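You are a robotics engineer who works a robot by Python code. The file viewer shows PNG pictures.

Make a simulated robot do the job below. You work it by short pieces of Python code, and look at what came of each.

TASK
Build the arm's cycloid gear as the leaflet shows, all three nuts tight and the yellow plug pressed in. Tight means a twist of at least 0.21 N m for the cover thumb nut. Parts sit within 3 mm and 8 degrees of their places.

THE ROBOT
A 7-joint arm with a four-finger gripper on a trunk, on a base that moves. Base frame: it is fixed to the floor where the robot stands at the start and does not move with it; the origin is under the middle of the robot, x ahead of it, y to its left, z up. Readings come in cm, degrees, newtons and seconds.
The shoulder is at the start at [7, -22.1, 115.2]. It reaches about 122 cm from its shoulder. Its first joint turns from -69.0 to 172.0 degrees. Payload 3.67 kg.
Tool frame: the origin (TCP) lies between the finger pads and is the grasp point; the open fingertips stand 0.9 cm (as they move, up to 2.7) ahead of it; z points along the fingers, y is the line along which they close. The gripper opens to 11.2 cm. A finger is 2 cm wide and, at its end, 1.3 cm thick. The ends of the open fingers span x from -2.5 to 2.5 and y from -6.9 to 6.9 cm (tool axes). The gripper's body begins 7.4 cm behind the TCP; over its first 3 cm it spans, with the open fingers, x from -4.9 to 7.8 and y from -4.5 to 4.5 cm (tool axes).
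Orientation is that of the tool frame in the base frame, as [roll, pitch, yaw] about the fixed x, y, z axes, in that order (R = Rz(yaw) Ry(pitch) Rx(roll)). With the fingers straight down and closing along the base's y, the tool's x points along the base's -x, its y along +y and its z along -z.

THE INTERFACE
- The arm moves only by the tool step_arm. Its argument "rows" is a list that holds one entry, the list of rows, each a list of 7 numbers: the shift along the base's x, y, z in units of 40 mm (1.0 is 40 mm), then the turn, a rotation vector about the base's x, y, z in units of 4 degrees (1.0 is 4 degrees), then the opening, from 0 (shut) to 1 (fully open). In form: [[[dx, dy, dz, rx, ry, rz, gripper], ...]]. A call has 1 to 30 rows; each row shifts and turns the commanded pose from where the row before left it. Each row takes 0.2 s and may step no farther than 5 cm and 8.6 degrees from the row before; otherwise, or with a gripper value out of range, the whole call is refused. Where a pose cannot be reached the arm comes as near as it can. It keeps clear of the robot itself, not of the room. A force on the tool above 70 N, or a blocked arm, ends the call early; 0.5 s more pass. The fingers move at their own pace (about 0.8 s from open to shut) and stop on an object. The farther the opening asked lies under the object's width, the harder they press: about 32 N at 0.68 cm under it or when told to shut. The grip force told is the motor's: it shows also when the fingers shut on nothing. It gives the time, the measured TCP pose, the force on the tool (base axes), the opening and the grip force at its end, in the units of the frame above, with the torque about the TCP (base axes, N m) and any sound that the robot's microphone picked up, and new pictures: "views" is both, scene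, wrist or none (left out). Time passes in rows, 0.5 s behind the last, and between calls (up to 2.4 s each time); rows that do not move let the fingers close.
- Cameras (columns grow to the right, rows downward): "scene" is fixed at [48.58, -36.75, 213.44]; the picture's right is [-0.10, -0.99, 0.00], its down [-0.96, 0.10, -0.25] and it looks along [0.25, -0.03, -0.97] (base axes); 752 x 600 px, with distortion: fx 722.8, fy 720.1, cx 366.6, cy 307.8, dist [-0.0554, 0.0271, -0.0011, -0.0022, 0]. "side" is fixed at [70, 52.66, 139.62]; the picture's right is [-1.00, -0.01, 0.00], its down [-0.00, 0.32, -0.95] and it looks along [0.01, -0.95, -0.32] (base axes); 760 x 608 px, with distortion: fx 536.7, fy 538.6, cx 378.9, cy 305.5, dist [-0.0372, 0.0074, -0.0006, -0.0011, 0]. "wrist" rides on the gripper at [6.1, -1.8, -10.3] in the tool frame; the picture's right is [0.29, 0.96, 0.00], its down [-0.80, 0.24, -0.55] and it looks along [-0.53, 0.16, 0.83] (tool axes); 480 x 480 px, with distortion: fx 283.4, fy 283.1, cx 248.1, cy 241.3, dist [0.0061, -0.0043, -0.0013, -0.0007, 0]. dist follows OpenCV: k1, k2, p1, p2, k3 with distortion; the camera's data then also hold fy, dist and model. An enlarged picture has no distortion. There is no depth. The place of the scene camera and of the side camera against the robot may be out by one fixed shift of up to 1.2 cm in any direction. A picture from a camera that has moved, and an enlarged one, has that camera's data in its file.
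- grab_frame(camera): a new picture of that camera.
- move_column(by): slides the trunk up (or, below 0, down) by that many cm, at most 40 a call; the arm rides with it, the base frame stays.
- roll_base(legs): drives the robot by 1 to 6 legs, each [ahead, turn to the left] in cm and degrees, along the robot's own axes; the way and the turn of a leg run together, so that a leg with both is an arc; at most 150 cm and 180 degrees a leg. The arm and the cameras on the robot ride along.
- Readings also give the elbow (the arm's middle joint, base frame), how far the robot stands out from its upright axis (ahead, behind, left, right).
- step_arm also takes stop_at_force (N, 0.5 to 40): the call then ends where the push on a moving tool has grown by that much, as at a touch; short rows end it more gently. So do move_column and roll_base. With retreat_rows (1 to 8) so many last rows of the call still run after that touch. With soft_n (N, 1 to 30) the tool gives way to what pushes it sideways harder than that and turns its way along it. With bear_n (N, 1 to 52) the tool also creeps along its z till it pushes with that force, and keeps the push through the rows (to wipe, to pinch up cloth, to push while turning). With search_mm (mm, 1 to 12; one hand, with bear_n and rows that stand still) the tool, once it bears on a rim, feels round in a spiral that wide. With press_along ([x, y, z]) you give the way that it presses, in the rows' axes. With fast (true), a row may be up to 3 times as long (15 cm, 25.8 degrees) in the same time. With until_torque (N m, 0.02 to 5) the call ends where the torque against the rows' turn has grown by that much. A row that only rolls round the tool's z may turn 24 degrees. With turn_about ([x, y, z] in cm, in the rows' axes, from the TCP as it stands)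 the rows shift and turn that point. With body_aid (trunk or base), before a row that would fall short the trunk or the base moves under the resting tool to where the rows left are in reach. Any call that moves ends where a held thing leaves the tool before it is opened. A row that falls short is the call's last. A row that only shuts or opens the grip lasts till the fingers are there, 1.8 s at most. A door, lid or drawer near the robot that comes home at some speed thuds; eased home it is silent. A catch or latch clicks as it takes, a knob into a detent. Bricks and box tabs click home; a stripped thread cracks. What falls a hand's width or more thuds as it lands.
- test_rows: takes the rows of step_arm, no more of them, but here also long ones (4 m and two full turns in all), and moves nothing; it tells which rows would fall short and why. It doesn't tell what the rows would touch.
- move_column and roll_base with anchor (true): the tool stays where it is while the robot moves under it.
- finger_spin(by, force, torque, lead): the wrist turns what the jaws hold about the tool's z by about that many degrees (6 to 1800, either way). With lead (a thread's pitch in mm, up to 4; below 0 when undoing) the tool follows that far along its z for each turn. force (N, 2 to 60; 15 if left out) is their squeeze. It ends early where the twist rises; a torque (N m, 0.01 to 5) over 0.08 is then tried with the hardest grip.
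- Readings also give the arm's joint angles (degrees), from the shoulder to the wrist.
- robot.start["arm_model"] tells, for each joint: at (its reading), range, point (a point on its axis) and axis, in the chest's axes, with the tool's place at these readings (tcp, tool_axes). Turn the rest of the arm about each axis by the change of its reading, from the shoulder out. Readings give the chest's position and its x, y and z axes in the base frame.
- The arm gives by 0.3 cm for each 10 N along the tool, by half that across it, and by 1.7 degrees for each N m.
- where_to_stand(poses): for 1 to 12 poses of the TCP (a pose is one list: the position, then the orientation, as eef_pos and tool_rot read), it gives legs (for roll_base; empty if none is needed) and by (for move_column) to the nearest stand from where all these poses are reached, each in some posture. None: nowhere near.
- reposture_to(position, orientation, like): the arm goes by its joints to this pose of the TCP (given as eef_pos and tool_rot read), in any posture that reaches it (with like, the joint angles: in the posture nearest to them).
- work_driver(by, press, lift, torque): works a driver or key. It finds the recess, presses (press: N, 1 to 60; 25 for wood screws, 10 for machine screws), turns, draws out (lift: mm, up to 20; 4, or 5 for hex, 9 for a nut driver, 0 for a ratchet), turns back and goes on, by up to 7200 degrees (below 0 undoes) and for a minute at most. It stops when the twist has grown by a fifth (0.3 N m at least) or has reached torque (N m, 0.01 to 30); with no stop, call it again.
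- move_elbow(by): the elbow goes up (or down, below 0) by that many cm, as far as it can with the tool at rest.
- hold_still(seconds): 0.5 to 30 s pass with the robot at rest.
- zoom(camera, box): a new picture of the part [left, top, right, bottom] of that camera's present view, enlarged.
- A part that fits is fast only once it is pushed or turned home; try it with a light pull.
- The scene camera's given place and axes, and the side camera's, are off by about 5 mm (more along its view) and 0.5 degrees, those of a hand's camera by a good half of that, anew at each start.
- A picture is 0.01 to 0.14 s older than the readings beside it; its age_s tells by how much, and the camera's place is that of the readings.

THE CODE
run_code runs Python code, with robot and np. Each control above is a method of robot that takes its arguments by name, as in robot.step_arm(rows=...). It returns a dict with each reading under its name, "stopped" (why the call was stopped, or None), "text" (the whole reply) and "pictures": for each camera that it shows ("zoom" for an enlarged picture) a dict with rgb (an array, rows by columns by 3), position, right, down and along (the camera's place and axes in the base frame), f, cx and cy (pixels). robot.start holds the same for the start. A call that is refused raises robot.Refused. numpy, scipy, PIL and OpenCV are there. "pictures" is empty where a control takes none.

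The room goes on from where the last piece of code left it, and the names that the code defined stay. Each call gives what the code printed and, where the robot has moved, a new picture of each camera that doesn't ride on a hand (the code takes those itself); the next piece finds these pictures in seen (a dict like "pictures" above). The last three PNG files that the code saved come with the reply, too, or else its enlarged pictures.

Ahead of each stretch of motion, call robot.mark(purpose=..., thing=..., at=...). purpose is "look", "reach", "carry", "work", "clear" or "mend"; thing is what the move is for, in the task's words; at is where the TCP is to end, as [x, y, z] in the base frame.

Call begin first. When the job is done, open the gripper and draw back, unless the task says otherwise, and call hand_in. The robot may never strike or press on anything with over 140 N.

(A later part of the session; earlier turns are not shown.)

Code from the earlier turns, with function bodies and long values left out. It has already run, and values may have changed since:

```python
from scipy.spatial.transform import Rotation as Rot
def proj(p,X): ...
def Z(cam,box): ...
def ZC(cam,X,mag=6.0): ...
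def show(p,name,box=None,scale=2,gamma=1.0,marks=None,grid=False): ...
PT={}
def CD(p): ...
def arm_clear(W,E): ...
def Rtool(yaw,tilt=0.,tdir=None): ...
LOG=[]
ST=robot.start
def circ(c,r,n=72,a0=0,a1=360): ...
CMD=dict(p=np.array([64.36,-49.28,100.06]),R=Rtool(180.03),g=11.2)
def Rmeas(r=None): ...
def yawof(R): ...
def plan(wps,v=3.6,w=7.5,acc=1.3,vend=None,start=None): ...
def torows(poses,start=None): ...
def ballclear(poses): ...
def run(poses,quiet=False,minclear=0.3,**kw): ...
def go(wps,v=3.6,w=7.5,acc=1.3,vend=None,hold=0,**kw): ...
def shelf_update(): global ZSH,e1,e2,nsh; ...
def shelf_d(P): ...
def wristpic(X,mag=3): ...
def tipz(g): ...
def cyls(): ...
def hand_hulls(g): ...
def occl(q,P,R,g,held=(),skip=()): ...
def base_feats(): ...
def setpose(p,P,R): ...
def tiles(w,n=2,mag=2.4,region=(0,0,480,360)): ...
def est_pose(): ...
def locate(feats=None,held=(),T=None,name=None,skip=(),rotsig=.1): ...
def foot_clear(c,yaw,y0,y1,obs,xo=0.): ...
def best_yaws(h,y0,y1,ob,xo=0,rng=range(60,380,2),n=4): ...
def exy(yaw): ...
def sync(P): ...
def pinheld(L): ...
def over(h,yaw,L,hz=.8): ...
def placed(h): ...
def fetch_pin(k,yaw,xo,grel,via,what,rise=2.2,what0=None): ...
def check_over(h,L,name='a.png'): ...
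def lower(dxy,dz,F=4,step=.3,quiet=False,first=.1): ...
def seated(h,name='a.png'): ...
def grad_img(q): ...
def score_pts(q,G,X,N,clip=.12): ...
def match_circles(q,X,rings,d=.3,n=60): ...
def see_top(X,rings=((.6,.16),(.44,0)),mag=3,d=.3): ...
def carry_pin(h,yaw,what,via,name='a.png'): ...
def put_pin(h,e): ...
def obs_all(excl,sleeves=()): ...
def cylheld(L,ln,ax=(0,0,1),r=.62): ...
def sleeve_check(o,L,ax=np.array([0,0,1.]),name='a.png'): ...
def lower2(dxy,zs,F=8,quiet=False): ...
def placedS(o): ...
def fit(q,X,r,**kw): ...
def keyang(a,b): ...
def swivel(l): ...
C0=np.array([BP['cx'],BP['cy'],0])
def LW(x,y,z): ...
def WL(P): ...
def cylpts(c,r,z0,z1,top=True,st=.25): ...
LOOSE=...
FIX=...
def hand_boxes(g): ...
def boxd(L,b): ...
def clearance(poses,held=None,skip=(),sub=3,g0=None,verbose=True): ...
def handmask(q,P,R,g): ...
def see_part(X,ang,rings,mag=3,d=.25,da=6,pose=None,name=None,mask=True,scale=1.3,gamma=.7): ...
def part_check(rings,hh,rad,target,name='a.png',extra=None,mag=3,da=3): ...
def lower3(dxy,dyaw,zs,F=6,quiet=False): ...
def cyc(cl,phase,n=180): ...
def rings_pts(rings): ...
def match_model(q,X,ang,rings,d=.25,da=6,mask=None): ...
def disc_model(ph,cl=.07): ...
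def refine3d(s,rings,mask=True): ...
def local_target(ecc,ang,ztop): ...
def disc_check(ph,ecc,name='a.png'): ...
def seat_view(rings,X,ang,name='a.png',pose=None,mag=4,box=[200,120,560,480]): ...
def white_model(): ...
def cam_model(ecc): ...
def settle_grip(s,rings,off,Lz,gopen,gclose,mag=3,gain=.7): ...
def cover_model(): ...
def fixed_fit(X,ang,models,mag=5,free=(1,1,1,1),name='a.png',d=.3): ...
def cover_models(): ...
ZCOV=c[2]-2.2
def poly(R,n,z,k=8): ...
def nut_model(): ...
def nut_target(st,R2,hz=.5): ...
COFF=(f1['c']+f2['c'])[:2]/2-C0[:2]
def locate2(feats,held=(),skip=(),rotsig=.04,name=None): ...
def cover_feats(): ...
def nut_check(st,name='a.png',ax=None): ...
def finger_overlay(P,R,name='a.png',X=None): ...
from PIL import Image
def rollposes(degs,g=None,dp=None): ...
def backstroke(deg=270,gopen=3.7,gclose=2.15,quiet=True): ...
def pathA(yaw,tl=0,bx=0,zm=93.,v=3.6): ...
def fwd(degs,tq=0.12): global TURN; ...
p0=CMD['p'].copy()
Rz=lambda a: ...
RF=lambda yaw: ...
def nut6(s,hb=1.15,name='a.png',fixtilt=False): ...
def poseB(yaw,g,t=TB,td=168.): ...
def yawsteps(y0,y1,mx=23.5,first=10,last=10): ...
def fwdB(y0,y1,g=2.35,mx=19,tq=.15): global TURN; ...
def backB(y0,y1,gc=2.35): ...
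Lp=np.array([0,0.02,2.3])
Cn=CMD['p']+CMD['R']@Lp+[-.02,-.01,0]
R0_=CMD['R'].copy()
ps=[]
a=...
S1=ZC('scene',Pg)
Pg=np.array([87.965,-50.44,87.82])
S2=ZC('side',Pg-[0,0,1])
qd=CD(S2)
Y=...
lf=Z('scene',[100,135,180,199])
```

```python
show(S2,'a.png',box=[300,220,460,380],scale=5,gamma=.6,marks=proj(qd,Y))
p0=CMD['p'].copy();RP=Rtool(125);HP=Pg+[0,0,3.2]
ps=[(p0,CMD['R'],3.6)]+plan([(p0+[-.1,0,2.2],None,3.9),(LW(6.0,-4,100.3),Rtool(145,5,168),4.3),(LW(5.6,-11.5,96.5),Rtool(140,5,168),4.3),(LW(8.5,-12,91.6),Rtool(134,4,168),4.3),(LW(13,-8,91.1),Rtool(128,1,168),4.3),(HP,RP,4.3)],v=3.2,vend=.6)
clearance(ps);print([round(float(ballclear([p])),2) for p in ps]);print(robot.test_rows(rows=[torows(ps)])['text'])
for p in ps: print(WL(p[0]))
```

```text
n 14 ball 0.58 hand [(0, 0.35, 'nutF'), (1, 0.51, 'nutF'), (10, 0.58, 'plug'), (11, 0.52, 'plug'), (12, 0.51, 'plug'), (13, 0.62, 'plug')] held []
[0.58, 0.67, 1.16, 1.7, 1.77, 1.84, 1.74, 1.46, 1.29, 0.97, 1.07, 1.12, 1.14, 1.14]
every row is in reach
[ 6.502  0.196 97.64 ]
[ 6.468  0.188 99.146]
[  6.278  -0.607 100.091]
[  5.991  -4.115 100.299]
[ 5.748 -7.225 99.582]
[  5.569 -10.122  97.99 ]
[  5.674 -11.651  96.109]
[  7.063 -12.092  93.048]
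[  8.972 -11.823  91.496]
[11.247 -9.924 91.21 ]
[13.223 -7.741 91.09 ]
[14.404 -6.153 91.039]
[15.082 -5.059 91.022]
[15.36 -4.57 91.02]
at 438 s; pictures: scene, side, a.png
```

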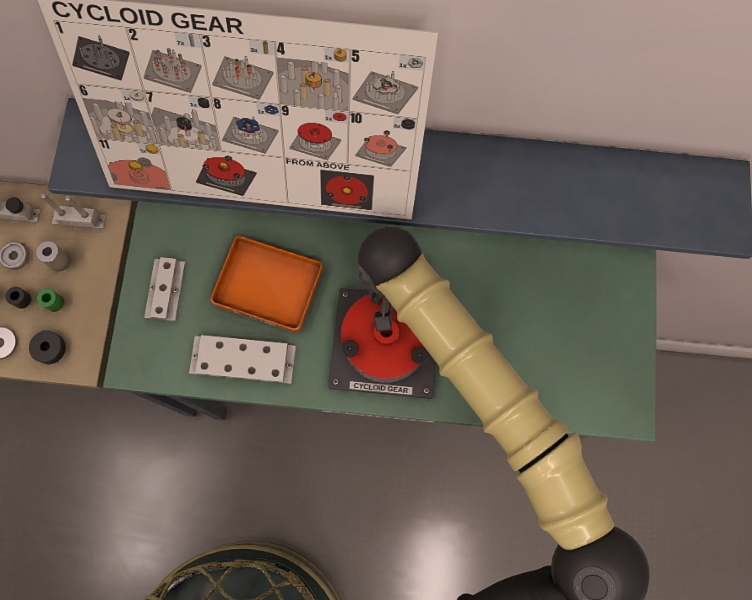

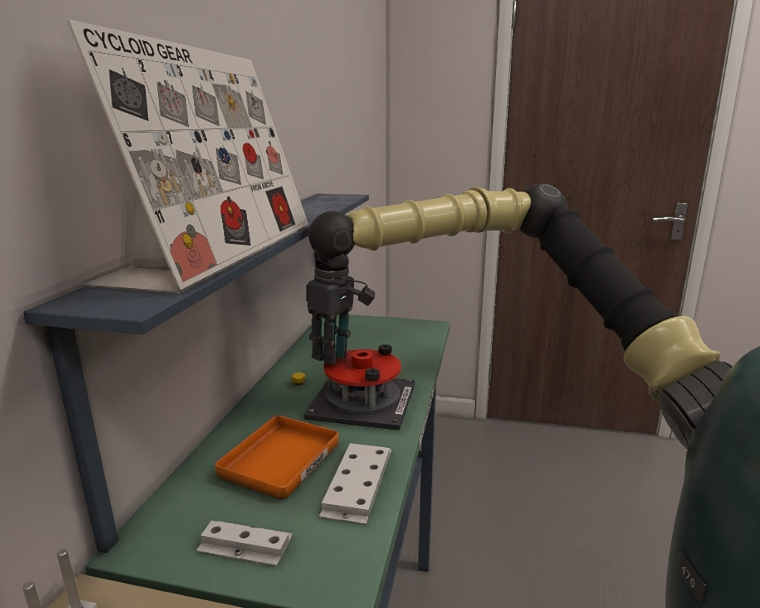

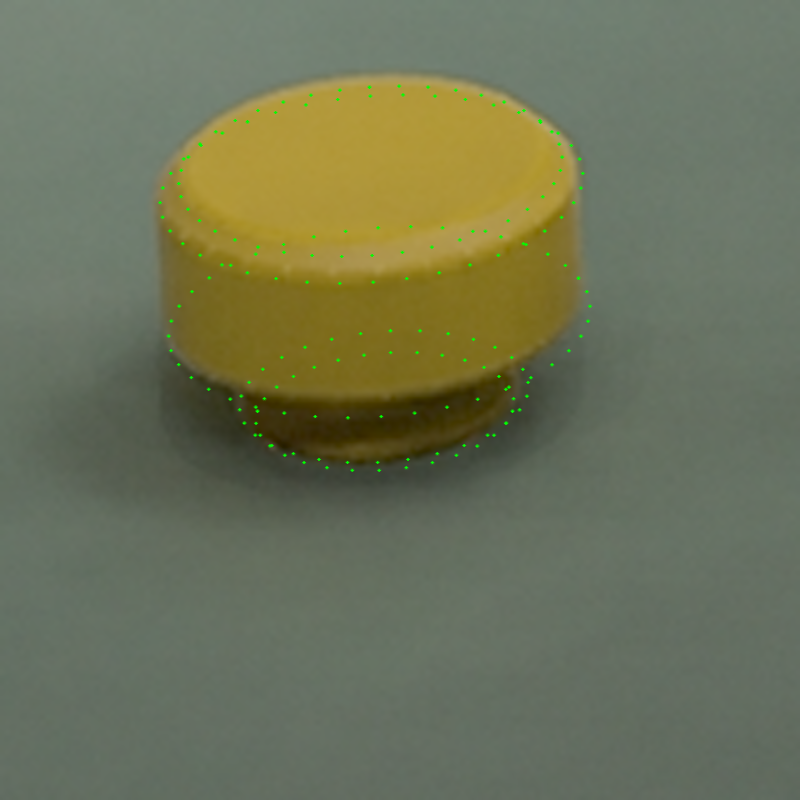

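```python
AM=robot.start['arm_model']
def fk(q,rd):
    Cp=np.array(rd['chest position']);Ca=np.array(rd['chest axes']).T
    R=np.eye(3);t=np.zeros(3);pts=[];axs=[]
    for i in range(7):
        p=R@np.array(AM['point'][i])+t;a=R@np.array(AM['axis'][i]);a/=np.linalg.norm(a);pts.append(p);axs.append(a)
        Ri=Rot.from_rotvec(a*np.radians(q[i]-AM['at'][i])).as_matrix();R=Ri@R;t=Ri@(t-p)+p
    return Cp+Ca@(R@np.array(AM['tcp'])+t),Ca@R@np.array(AM['tool_axes']).T,np.array(pts)@Ca.T+Cp,np.array(axs)@Ca.T
q=np.array(ST['joint angles']);P,R,pts,axs=fk(q,ST);print(P,ST['eef_pos'],pts[3],ST['elbow'])
def track(ps,q,rd,verbose=True):
    q=np.array(q,float);out=[];P0,R0,_,_=fk(q,rd);off=P0-CMD['p']
    for Pt,Rt,g in ps:
        for k in range(12):
            P,R,pts,axs=fk(q,rd);e=np.r_[(Pt+off-P)/100,Rot.from_matrix(Rt@R.T).as_rotvec()]
            J=np.vstack([np.cross(axs,(P-pts)/100).T,axs.T]);q+=np.degrees(np.linalg.pinv(J)@e*.4)
        out.append((q.copy(),pts[3],arm_clear(Pt-22.15*Rt[:,2],pts[3])))
    if verbose:
        for o in out[-8:]: print(np.round(o[0]),np.round(o[1],1),'%.2f'%o[2])
    return out
o=track(ps,q,ST)
for l in LOG:
    if l['eef_pos'][0]>85 and l['eef_pos'][1]>-65: print(l['clock'],l['eef_pos'],l['tool_rot'],l['elbow'],l['joint angles'])
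Image.fromarray(show(seen['scene'],None,scale=.3)).save('a.png')
```

```text
[ 80.261 -44.027  97.579] [80.3, -43.96, 97.64] [ 35.622 -64.004 120.607] [35.64, -63.93, 120.44]
[154.  67.  34.  99. -71. -89.  62.] [ 29.3 -69.2 114.5] 1.74
[152.  66.  33.  98. -71. -86.  64.] [ 30.4 -69.1 114.1] 1.46
[148.  64.  33.  95. -70. -84.  66.] [ 32.3 -68.2 114.8] 1.29
[145.  60.  34.  92. -67. -83.  68.] [ 35.4 -66.4 116.4] 0.97
[141.  56.  35.  89. -64. -82.  70.] [ 38.3 -64.4 117.6] 0.98
[140.  54.  36.  87. -63. -82.  71.] [ 40.  -63.2 118.1] 0.91
[138.  53.  36.  86. -62. -81.  72.] [ 41.1 -62.4 118.5] 0.70
[138.  52.  37.  85. -62. -81.  73.] [ 41.5 -62.  118.6] 0.55
111.3 [88.1, -3.57, 92.32] [-180.0, 0.1, 167.9] [56.98, -39.06, 123.82] [128.2, 22.2, 56.3, 89.7, -53.9, -76.2, 64.3]
111.9 [88.23, -3.94, 92.12] [-180.0, 0.1, 167.9] [56.64, -39.21, 123.88] [128.2, 22.3, 56.2, 89.6, -53.9, -76.2, 64.2]
112.9 [88.27, -3.92, 92.16] [-180.0, 0.0, 167.9] [57.1, -39.03, 124.0] [128.2, 22.2, 56.2, 89.4, -53.8, -76.3, 64.1]
126.4 [93.37, -4.9, 92.66] [180.0, 14.7, 168.0] [57.8, -40.16, 122.72] [126.4, 23.4, 58.9, 90.4, -70.3, -71.8, 69.6]
127.1 [93.28, -4.94, 92.7] [179.9, 14.7, 168.0] [57.29, -40.02, 122.4] [126.5, 23.5, 58.9, 90.5, -70.4, -71.8, 69.6]
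128.0 [93.21, -4.94, 92.66] [179.9, 14.7, 168.0] [57.22, -40.13, 122.5] [126.5, 23.6, 58.8, 90.6, -70.4, -71.7, 69.6]
139.1 [88.06, -43.53, 91.18] [-180.0, 0.0, 168.0] [43.48, -62.23, 113.97] [129.3, 54.0, 53.3, 89.2, -68.1, -87.4, 39.3]
140.1 [87.79, -43.52, 89.83] [-180.0, 0.0, 168.0] [43.83, -62.74, 113.66] [128.9, 54.3, 52.7, 90.0, -68.4, -86.3, 39.7]
140.9 [87.75, -43.53, 89.86] [179.8, 0.0, 168.0] [43.56, -62.87, 113.54] [129.0, 54.3, 52.7, 90.0, -68.4, -86.2, 39.6]
204.9 [88.15, -60.54, 90.99] [180.0, 0.1, -115.0] [40.75, -66.44, 107.76] [121.8, 62.2, 63.8, 76.6, -76.6, -95.7, -53.3]
206.7 [88.26, -60.54, 90.0] [180.0, 0.1, -115.0] [40.65, -66.67, 107.41] [121.4, 62.5, 63.3, 77.2, -76.7, -94.7, -53.2]
208.1 [88.27, -60.5, 89.96] [179.9, 0.2, -114.9] [40.65, -66.67, 107.41] [121.3, 62.4, 63.3, 77.0, -76.5, -94.6, -53.3]
at 438 s; pictures: a.png
```

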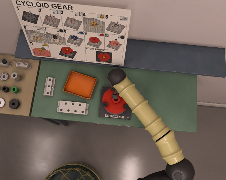

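```python
Pg=np.array([87.965,-50.44,87.88]);PT['plug']=Pg
def pathP(yaw,zh=90.75,g=4.8):
    f=lambda a:148+(yaw-148)*a
    HP=np.r_[Pg[:2],zh]
    return [(p0,CMD['R'],3.6)]+plan([(p0+[-.15,0,2.3],Rtool(148,5,165),3.9),(LW(5.8,-4,100.3),Rtool(f(.15),5,168),g),(LW(5.3,-11.5,96.5),Rtool(f(.45),5,168),g),(LW(8.3,-12,91.3),Rtool(f(.7),4,168),g),(LW(12.8,-8,90.8),Rtool(f(.92),1,168),g),(HP,Rtool(yaw),g)],v=3.2,vend=.6)
for yaw in (170,215):
    ps=pathP(yaw);clearance(ps);o=track(ps,ST['joint angles'],ST);print(robot.test_rows(rows=[torows(ps)])['text'])
# check the predictor on the move to the third nut
i=[k for k,l in enumerate(LOG) if abs(l['clock']-387.8)<.05][0];a,b=LOG[i-1],LOG[i]
Pa=np.array(a['eef_pos']);Pb=np.array(b['eef_pos']);Ra=Rmeas(a);Rb=Rmeas(b)
keep=CMD['p'].copy();CMD['p']=Pa
pp=[(Pa+(Pb-Pa)*u+np.array([-5,0,3])*np.sin(np.pi*u),Rot.from_rotvec(Rot.from_matrix(Rb@Ra.T).as_rotvec()*u).as_matrix()@Ra,4) for u in np.linspace(0,1,20)]
o=track(pp,a['joint angles'],a,False);CMD['p']=keep;print('pred',o[-1][:2],'real',b['joint angles'],b['elbow'])
Image.fromarray(show(seen['scene'],None,scale=.3)).save('a.png')
```

```text
n 14 ball 0.58 hand [(0, 0.35, 'nutF'), (1, 0.5, 'nutF'), (6, 0.4, 'covertop'), (7, 0.67, 'covertop'), (9, 0.76, 'bolts'), (10, 0.31, 'plug'), (11, 0.27, 'plug'), (12, 0.27, 'plug'), (13, 0.69, 'plug')] held []
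[153.  68.  36.  99. -72. -90.  43.] [ 29.2 -69.6 113.6] 2.02
[150.  67.  36.  98. -73. -87.  39.] [ 30.3 -69.5 113. ] 1.79
[147.  66.  36.  96. -72. -85.  36.] [ 32.2 -68.8 113.6] 1.66
[143.  62.  37.  92. -69. -84.  33.] [ 35.3 -67.  115.1] 1.27
[140.  58.  38.  89. -66. -83.  30.] [ 38.2 -65.1 116.2] 1.34
[138.  56.  39.  87. -65. -83.  29.] [ 40.  -63.9 116.8] 1.31
[137.  54.  40.  86. -64. -83.  29.] [ 41.1 -63.1 117.1] 1.11
[136.  54.  40.  86. -64. -83.  29.] [ 41.6 -62.8 117.2] 0.97
every row is in reach
n 14 ball 0.58 hand [(0, 0.35, 'nutF'), (1, 0.5, 'nutF'), (5, 0.6, 'covertop'), (6, 0.51, 'covertop'), (9, 0.65, 'bolts'), (10, 0.59, 'bolts'), (11, 0.46, 'plug'), (12, 0.65, 'plug')] held []
[151.  69.  38.  99. -73. -90.  21.] [ 29.4 -69.9 112.7] 1.95
[148.  68.  38.  98. -74. -88.  12.] [ 30.4 -69.8 112.2] 1.83
[145.  67.  38.  96. -73. -86.   4.] [ 32.1 -69.2 112.6] 1.72
[142.  63.  40.  93. -70. -85.  -4.] [ 35.1 -67.6 114. ] 1.26
[138.  59.  41.  89. -68. -85. -11.] [ 38.1 -65.7 115.1] 1.37
[136.  57.  42.  87. -67. -85. -13.] [ 40.  -64.5 115.6] 1.40
[135.  55.  43.  86. -66. -84. -15.] [ 41.1 -63.7 116. ] 1.28
[134.  55.  43.  86. -66. -84. -16.] [ 41.7 -63.3 116.1] 1.13
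every row is in reach
pred (array([131.643,  66.896,  43.6  ,  51.112, -74.444, -87.366,   3.456]), array([ 35.592, -69.002, 108.435])) real [135.1, 66.9, 41.3, 54.5, -75.4, -87.6, 5.9] [35.04, -69.44, 109.37]
at 438 s; pictures: scene, side, a.png
```

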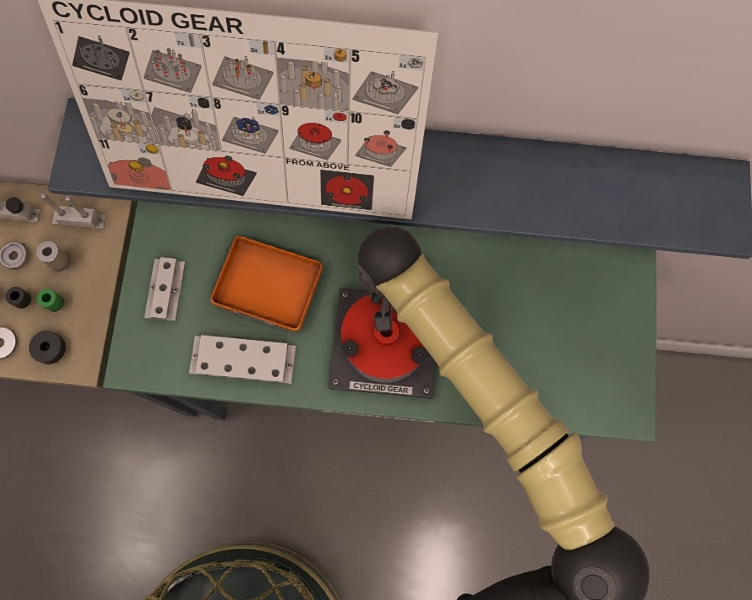

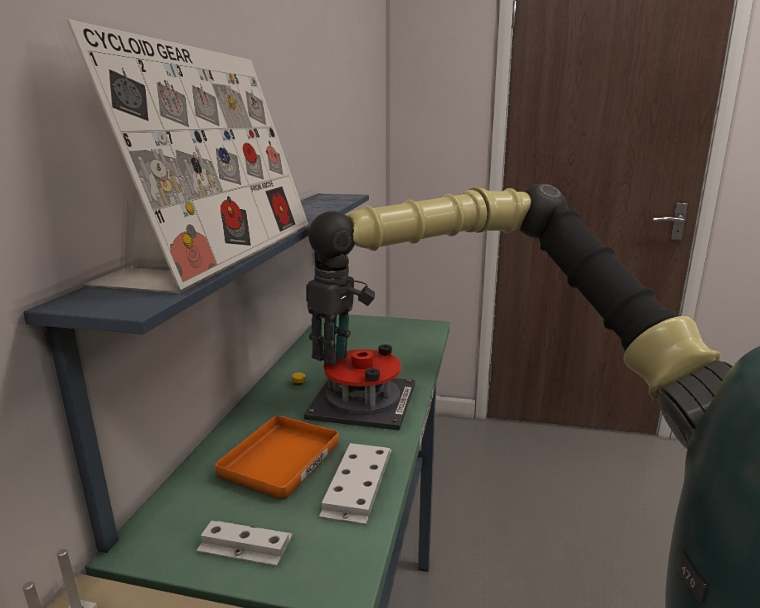

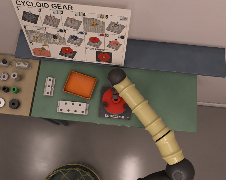

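```python
f=lambda a:148+(215-148)*a;g=4.8;HP=np.r_[Pg[:2],90.75];RP=Rtool(215)
ps=[(p0,CMD['R'],3.6)]+plan([(p0+[-.15,0,2.3],Rtool(148,5,165),3.9),(LW(5.8,-4.2,100.4),Rtool(f(.15),5,168),4.4),(LW(5.4,-12.4,96.6),Rtool(f(.45),5,168),4.4),(LW(8.4,-13.3,91.3),Rtool(f(.7),4,168),g),(LW(13.0,-8.4,90.85),Rtool(f(.92),1,168),g),(HP,RP,g)],v=3.2,vend=.6)
clearance(ps);o=track(ps,ST['joint angles'],ST,False);print(min(x[2] for x in o[2:]));t=robot.test_rows(rows=[torows(ps)])['text'];print(t)
assert t.startswith('every')
robot.mark(purpose='clear',thing='the third thumb nut',at=[float(x) for x in ps[2][0]])
run(ps[:1],quiet=True)
robot.mark(purpose='reach',thing='the yellow plug',at=[87.97,-50.44,89.65])
run(ps[1:])
print('arm',arm_clear(CMD['p']-22.15*CMD['R'][:,2],np.array(ST['elbow'])))
def plug_model(): return [((0,0,0),1.32,60),((0,0,-.18),1.5,60)]
s=see_part(Pg,0,plug_model(),mag=3.5,d=.5,da=0.01,name='a.png',gamma=.9,scale=1.8)
```

```text
n 15 ball 0.58 hand [(0, 0.35, 'nutF'), (1, 0.5, 'nutF'), (10, 0.67, 'bolts'), (11, 0.39, 'plug'), (12, 0.33, 'plug'), (13, 0.56, 'plug')] held []
1.1284662633227276
every row is in reach
t 442.6 pos [87.95, -50.51, 90.79] rot [-180.0, -0.1, -145.0] F [-0.1, 0.3, -0.7] T [0.01, 0.0, 0.01] gap 4.78 gf 0.0 elb [41.76, -62.99, 116.26] j [134.5, 54.5, 43.0, 85.6, -65.4, -84.4, -15.6] stop None
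    ["joints allow a turn about the tool's z of: [270.0, -160.0]"]
    meas-cmd [-0.015 -0.07   0.04 ] [-0.057  0.082 -0.   ]
arm 1.1097365291702364
seen [0.095 0.004 0.   ] ang -0.01 (-0.01) score 0.170 in tool [-0.155  0.009  2.915] rel yaw -215.05
at 443 s; pictures: scene, side, a.png
```

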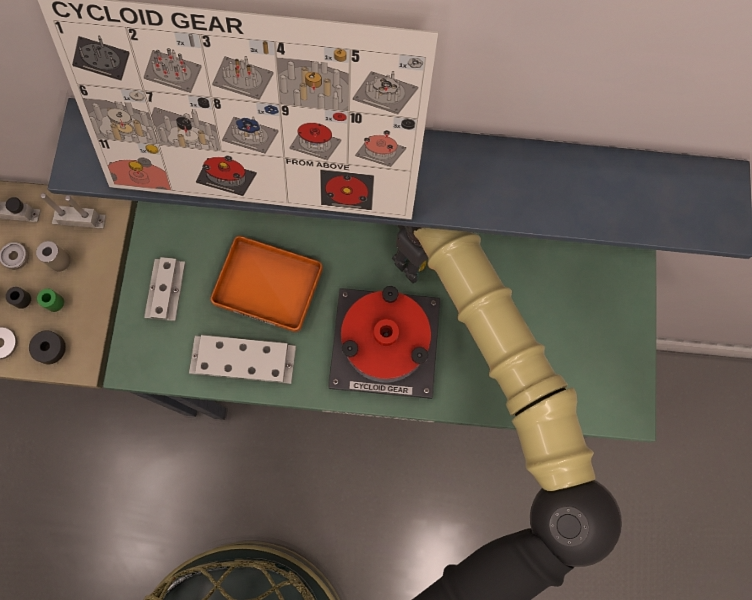

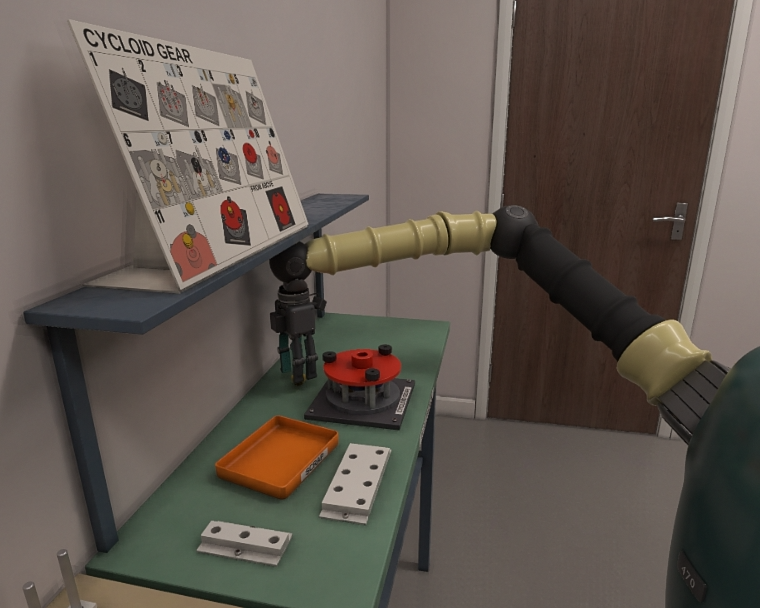

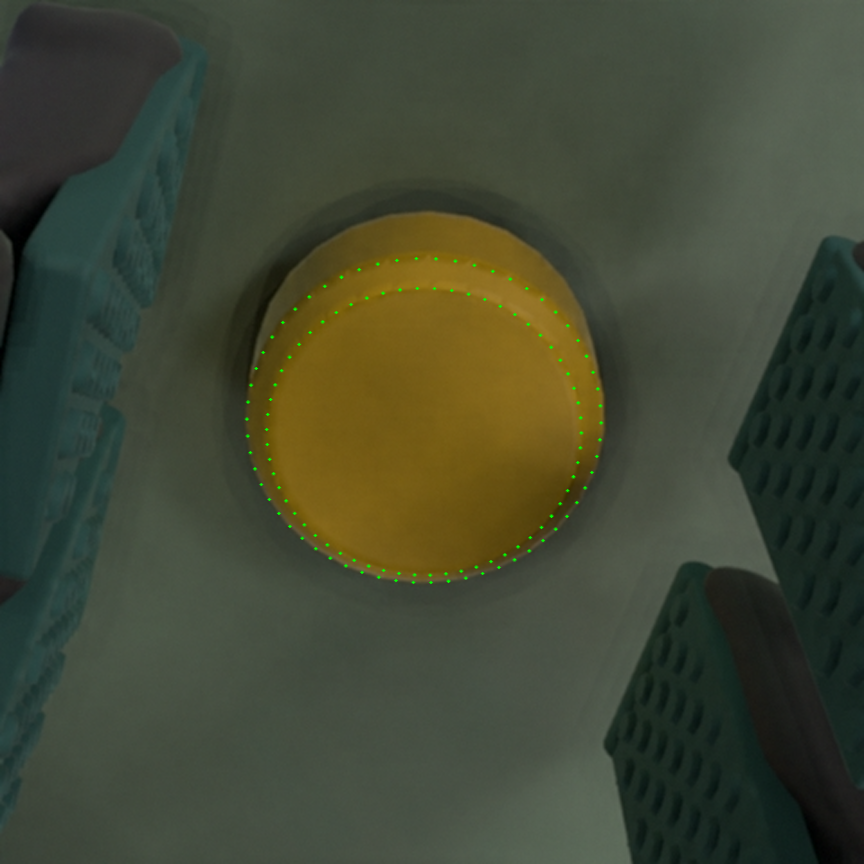

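```python
c,a,L=refine3d(s,plug_model())
d=s['c']-(s['P']+s['R']@[0,0,1.88]);d[:2]*=.7;print(d)
go([(CMD['p']+d,None,3.9)],v=.7,acc=.5)
s=see_part(s['c'],0,plug_model(),mag=3.5,d=.3,da=0.01);c,a,L=refine3d(s,plug_model())
d=s['c']-(s['P']+s['R']@[0,0,1.88]);print('trim',d);d=np.where(np.abs(d)>.08,d*.7,0)
rows=[(CMD['p']+d,CMD['R'],2.0)]*2
if np.any(d): rows=[(CMD['p']+d,CMD['R'],3.9)]+rows
run(rows)
s=see_part(s['c'],0,plug_model(),mag=3.5,d=.3,da=0.01);c,a,L=refine3d(s,plug_model())
HELD=dict(L=s['L'].copy(),rel=0.)
Sd=ZC('side',Pg-[0,0,1])
Image.fromarray(np.hstack([show(s['W'],None,scale=1.5,gamma=.8,marks=proj(s['q'],s['Y'][::2])),show(Sd,None,box=[260,180,500,420],scale=3,gamma=.6)])).save('a.png')
```

```text
refined L [-0.147  0.001  2.897] ang -2.36 score 0.176
[ 0.085  0.067 -1.035]
t 443.5 pos [88.17, -50.3, 89.75] rot [-180.0, -0.1, -145.0] F [-0.3, -0.3, -1.0] T [-0.01, 0.0, -0.01] gap 3.84 gf 0.1 elb [41.87, -63.0, 116.05] j [134.0, 54.5, 42.6, 85.8, -65.5, -83.5, -15.5] stop None
    ["joints allow a turn about the tool's z of: [270.0, -160.0]"]
    meas-cmd [0.12  0.073 0.035] [-0.057  0.082 -0.   ]
seen [-0.036  0.065  0.   ] ang 0.01 (0.01) score 0.176 in tool [0.025 0.017 1.829] rel yaw -214.99
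refined L [0.035 0.013 1.805] ang 0.68 score 0.178
trim [-0.031 -0.     0.051]
t 444.6 pos [88.17, -50.44, 89.74] rot [179.9, 0.0, -145.0] F [0.8, -0.5, 0.7] T [-0.02, 0.01, 0.01] gap 2.79 gf 31.3 elb [41.87, -63.0, 116.05] j [133.9, 54.5, 42.6, 85.6, -65.4, -83.5, -15.6] stop None
    ['mean force: [-0.07, 0.07, 0.24]', "joints allow a turn about the tool's z of: [270.0, -160.0]"]
    meas-cmd [ 0.12  -0.067  0.025] [ 0.082  0.057 -0.   ]
seen [0.161 0.03  0.   ] ang -0.01 (-0.01) score 0.157 in tool [-0.064  0.022  1.829] rel yaw -214.97
refined L [-0.091  0.044  1.877] ang -0.71 score 0.163
at 445 s; pictures: scene, side, a.png
```

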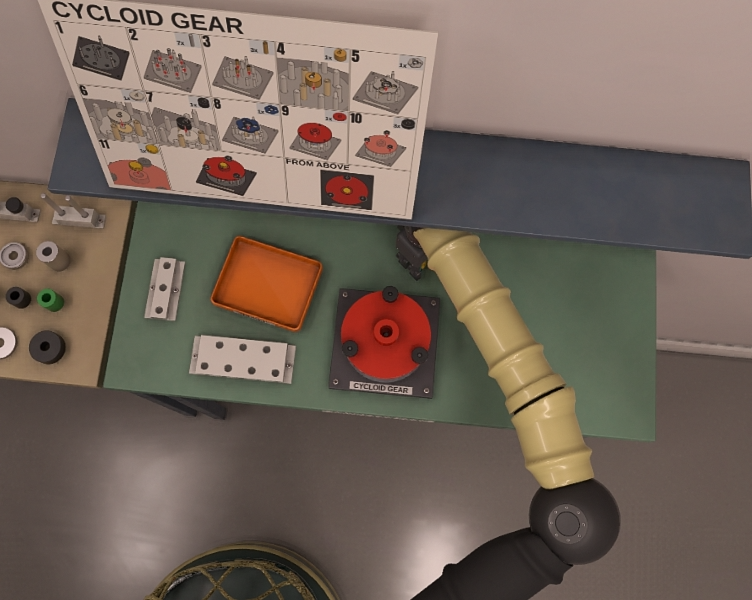

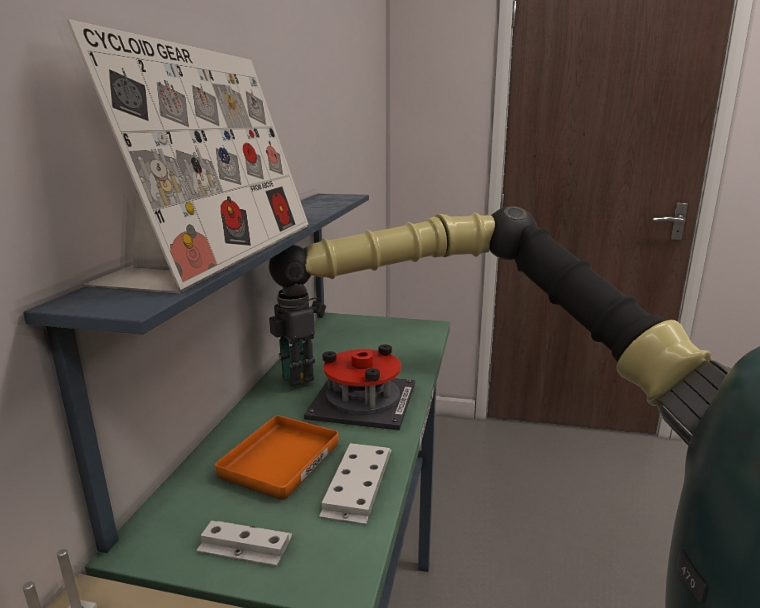

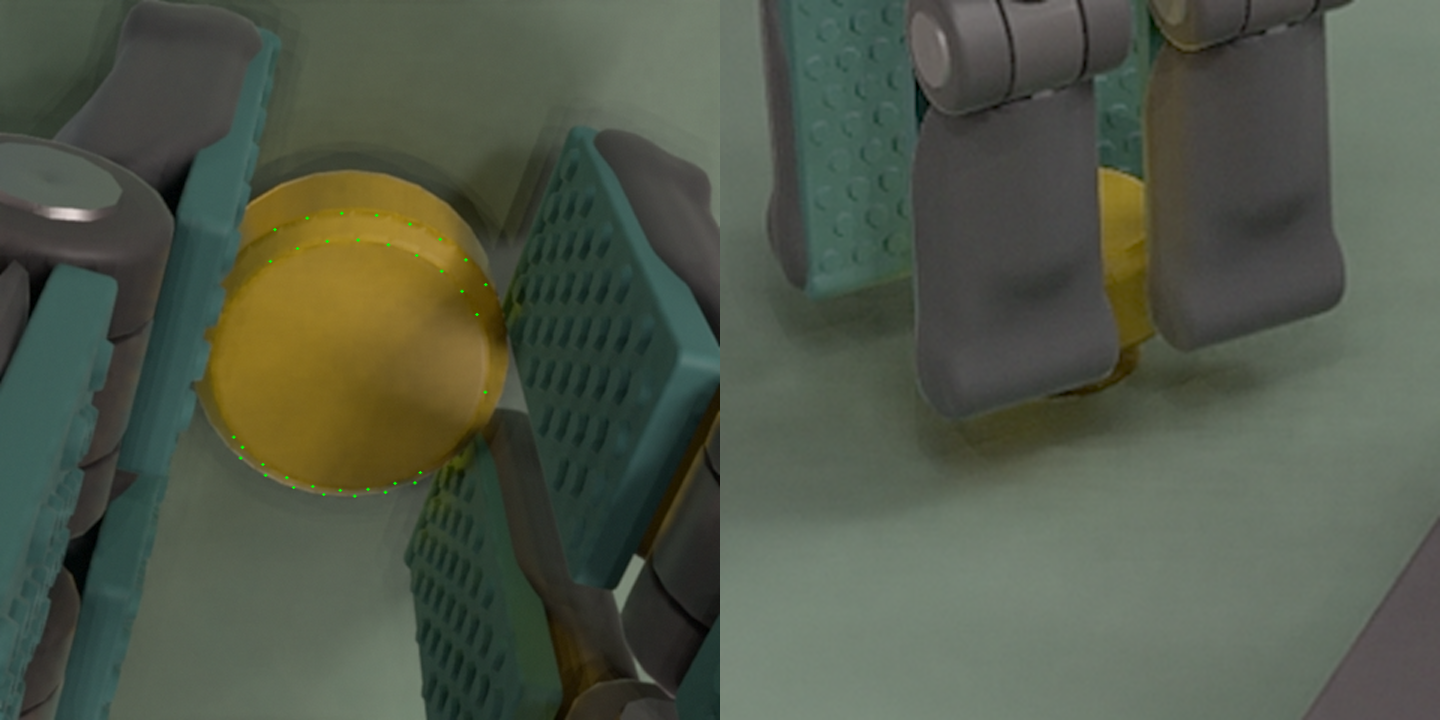

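```python
LOOSE.pop('plug');p0=CMD['p'].copy();HUB=np.r_[C0[:2]+COFF,96.29];R2=Rtool(270)
HELD['L']=np.array([-0.02,0.022,1.83])
T=HUB+[0,0,.5+2.0]-R2@HELD['L']
ps=plan([(p0+[-.1,-.15,.9],None,None),(LW(13.0,-8.6,90.8),Rtool(220),None),(LW(7.5,-13.4,91.3),Rtool(232,2,168),None),(LW(3.6,-12.6,96.4),Rtool(245,2,168),None),(LW(1.8,-6,101.2),Rtool(259),None),(T+[0.1,-.6,.9],Rtool(269),None),(T,R2,None)],v=3.2,vend=.5)
print(clearance(ps,held=(HELD['L'],1.5,2.0),g0=2.8),[round(float(ballclear([p])),2) for p in ps]);o=track(ps,ST['joint angles'],ST,False);print([round(float(x[2]),2) for x in o]);t=robot.test_rows(rows=[torows(ps)])['text'];print(t)
Image.fromarray(show(seen['scene'],None,scale=.3)).save('a.png')
```

```text
n 14 ball 1.20 hand [] held [(13, 0.5, 'hubtop')]
(0.94, 0.5) [1.52, 1.41, 1.3, 1.2, 1.84, 2.03, 2.61, 2.91, 3.55, 4.28, 5.09, 5.64, 5.78, 5.75]
[1.23, 1.41, 1.3, 1.2, 1.84, 2.03, 2.61, 2.91, 3.55, 4.28, 5.09, 5.64, 5.78, 5.75]
every row is in reach
at 445 s; pictures: scene, side, a.png
```

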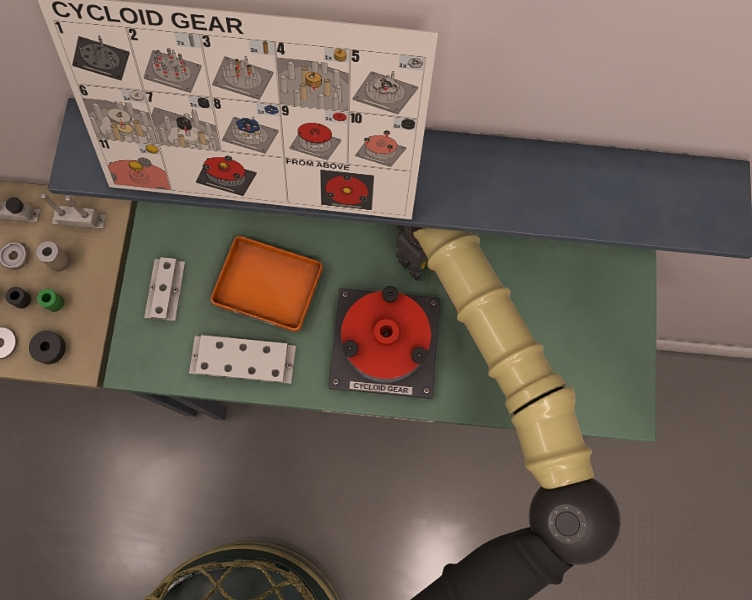

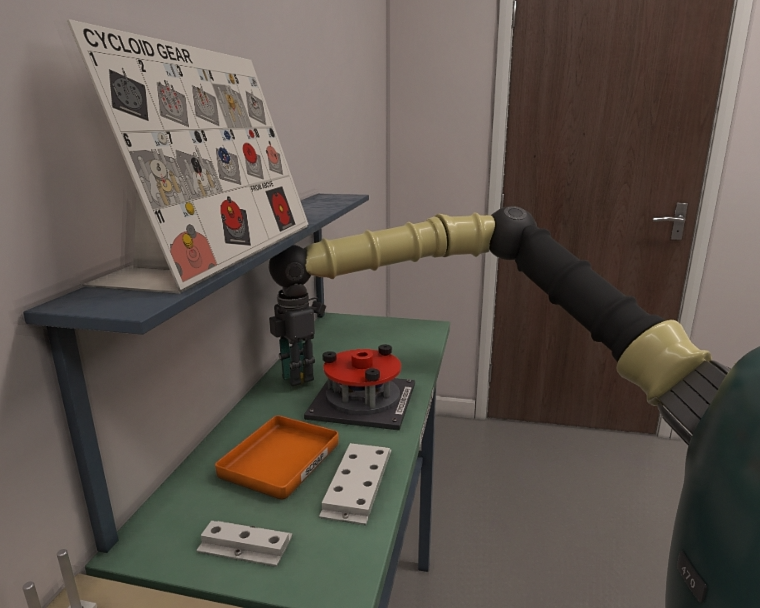

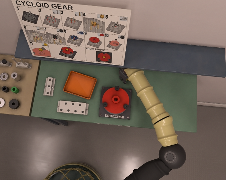

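```python
robot.mark(purpose='carry',thing='the yellow plug',at=[float(x) for x in T-[0,0,1.0]])
run(ps)
def plug_check():
    P,R=locate2(cover_feats(),held=cylheld(HELD['L'],2.0,r=1.6),skip=[C0])
    s=see_part(P+R@HELD['L'],0,plug_model(),pose=(P,R),d=.15,da=.01,mag=3)
    e=s['c']-HUB-[0,0,2.0];print('plug bottom - hub top',e)
    Sd=ZC('side',HUB+[0,0,.6]);qd=CD(Sd);c=s['c']
    Y=np.vstack([circ(c,1.32,30),circ(c-[0,0,1.2],1.5,30),circ(c-[0,0,1.88],1.0,20),circ(HUB,1.06,20),circ(HUB-[0,0,.04],2.09,40)])
    Image.fromarray(np.hstack([show(s['W'],None,scale=1.5,gamma=.8,marks=proj(s['q'],np.vstack([s['Y'][::2],circ(HUB-[0,0,.04],2.09,50)]))),show(Sd,None,box=[290,210,470,390],scale=4,gamma=.7,marks=proj(qd,Y))])).save('a.png')
    show(Sd,'b.png',box=[290,210,470,390],scale=5,gamma=.7)
    return e,s
e,s=plug_check()
```

```text
t 447.8 pos [73.79, -42.74, 100.61] rot [-179.9, -0.4, -90.0] F [0.0, -0.5, -0.3] T [-0.03, -0.01, -0.01] gap 2.79 gf 31.2 elb [32.87, -67.32, 116.37] j [147.6, 62.8, 48.7, 105.9, -64.8, -95.7, -55.0] stop None
    ["joints allow a turn about the tool's z of: [300.0, -120.0]"]
    meas-cmd [-0.078  0.01  -0.01 ] [-0.4 -0.1  0. ]
locate: P [ 73.711 -42.702 100.568] P-cmd [-0.157  0.048 -0.052] x [-0.09   0.066 -0.039 -0.004  0.002  0.   ] inl [109   0   8] out 8 rms 0.011
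seen [-0.016  0.044  0.   ] ang -0.01 (-0.01) score 0.181 in tool [-0.064  0.038  1.83 ] rel yaw -270.11
plug bottom - hub top [-0.171  0.084  0.448]
at 448 s; pictures: scene, side, a.png, b.png
```

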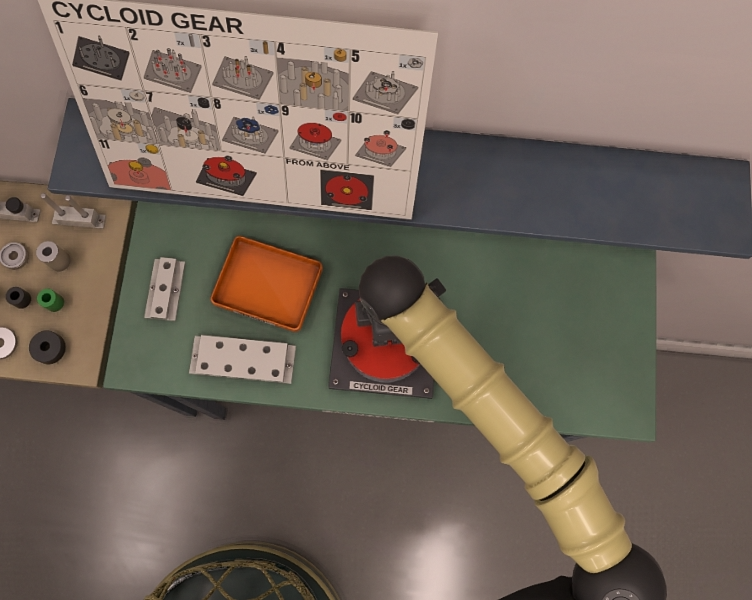

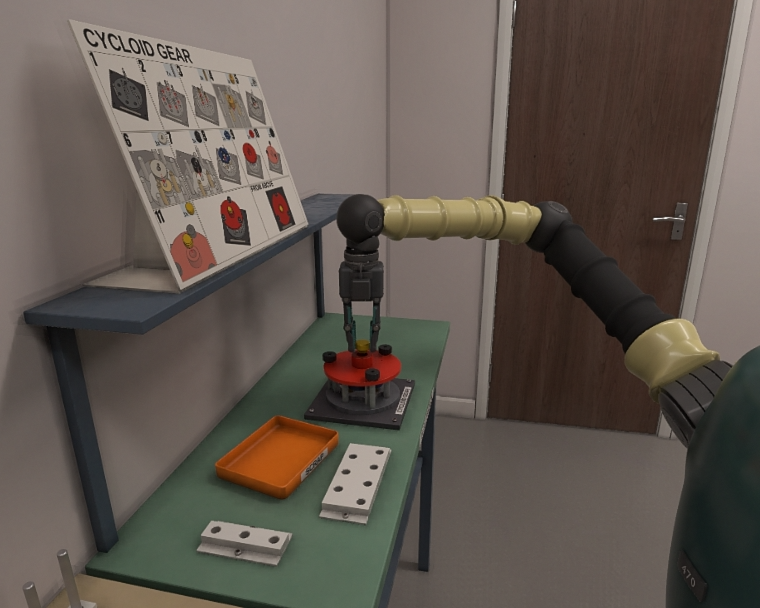

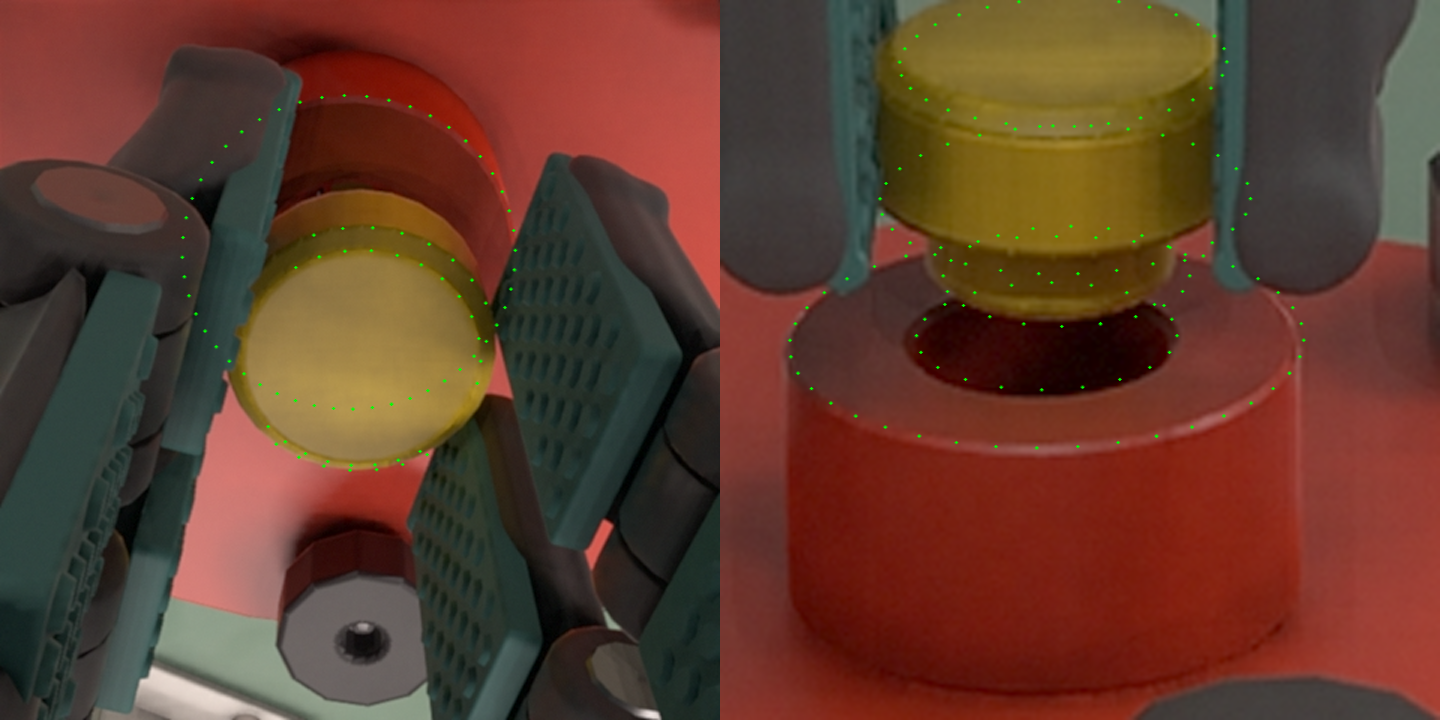

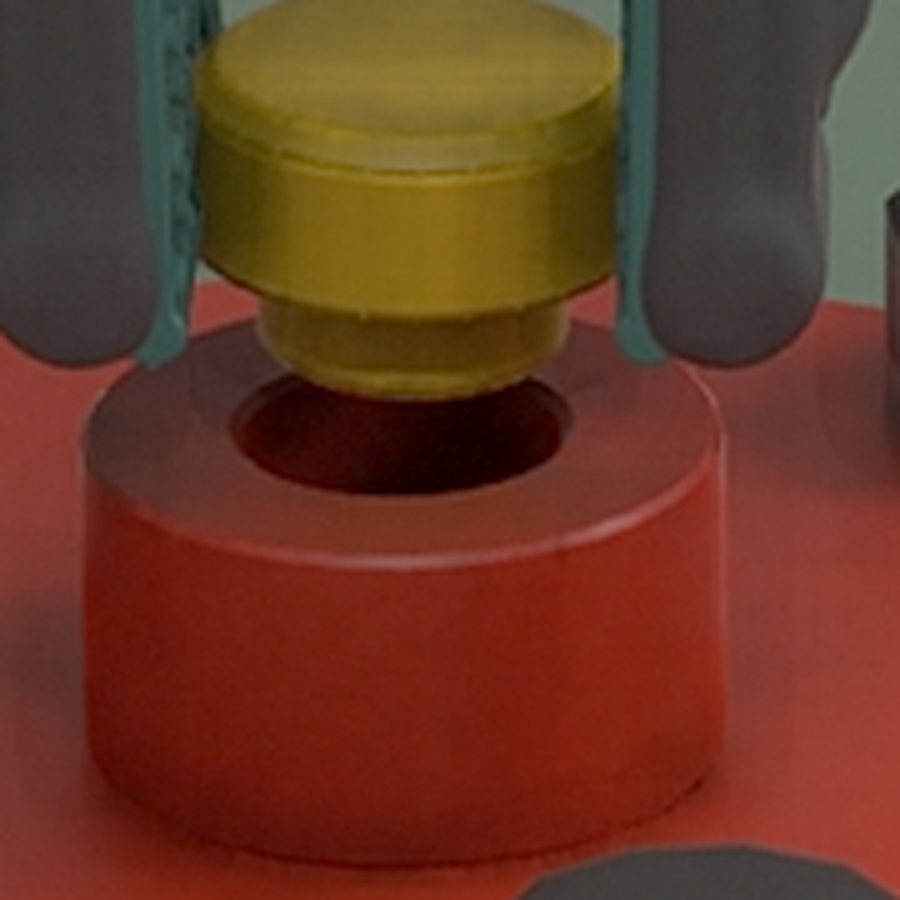

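```python
r=lower3((0.07,-0.02),0,[.25,.5,.7,.9,1.05,1.2,1.35],F=8)
e,s=plug_check()
```

```text
t 450.1 pos [73.97, -42.81, 99.64] rot [179.9, -0.1, -89.9] F [-0.9, 1.7, 0.3] T [0.07, 0.02, 0.01] gap 2.79 gf 31.2 elb [32.78, -67.44, 116.46] j [147.3, 63.0, 48.1, 106.3, -65.1, -94.8, -55.0] stop stopped in row 7: the force on the tool changed by as much as was asked; the commanded pose now lies on the row's line, as far along as the tool got
    ["joints allow a turn about the tool's z of: [300.0, -120.0]", "stopped in row 7: the force on the tool changed by as much as was asked; the commanded pose now lies on the row's line, as far along as the tool got"]
locate: P [ 73.808 -42.708  99.622] P-cmd [-0.162  0.102 -0.018] x [-0.157  0.135 -0.016 -0.001  0.001  0.   ] inl [107   0   0] out 7 rms 0.011
seen [-0.014  0.05   0.   ] ang -0.01 (-0.01) score 0.183 in tool [-0.07   0.036  1.83 ] rel yaw -270.14
plug bottom - hub top [-0.076  0.089 -0.498]
at 450 s; pictures: scene, side, a.png, b.png
```

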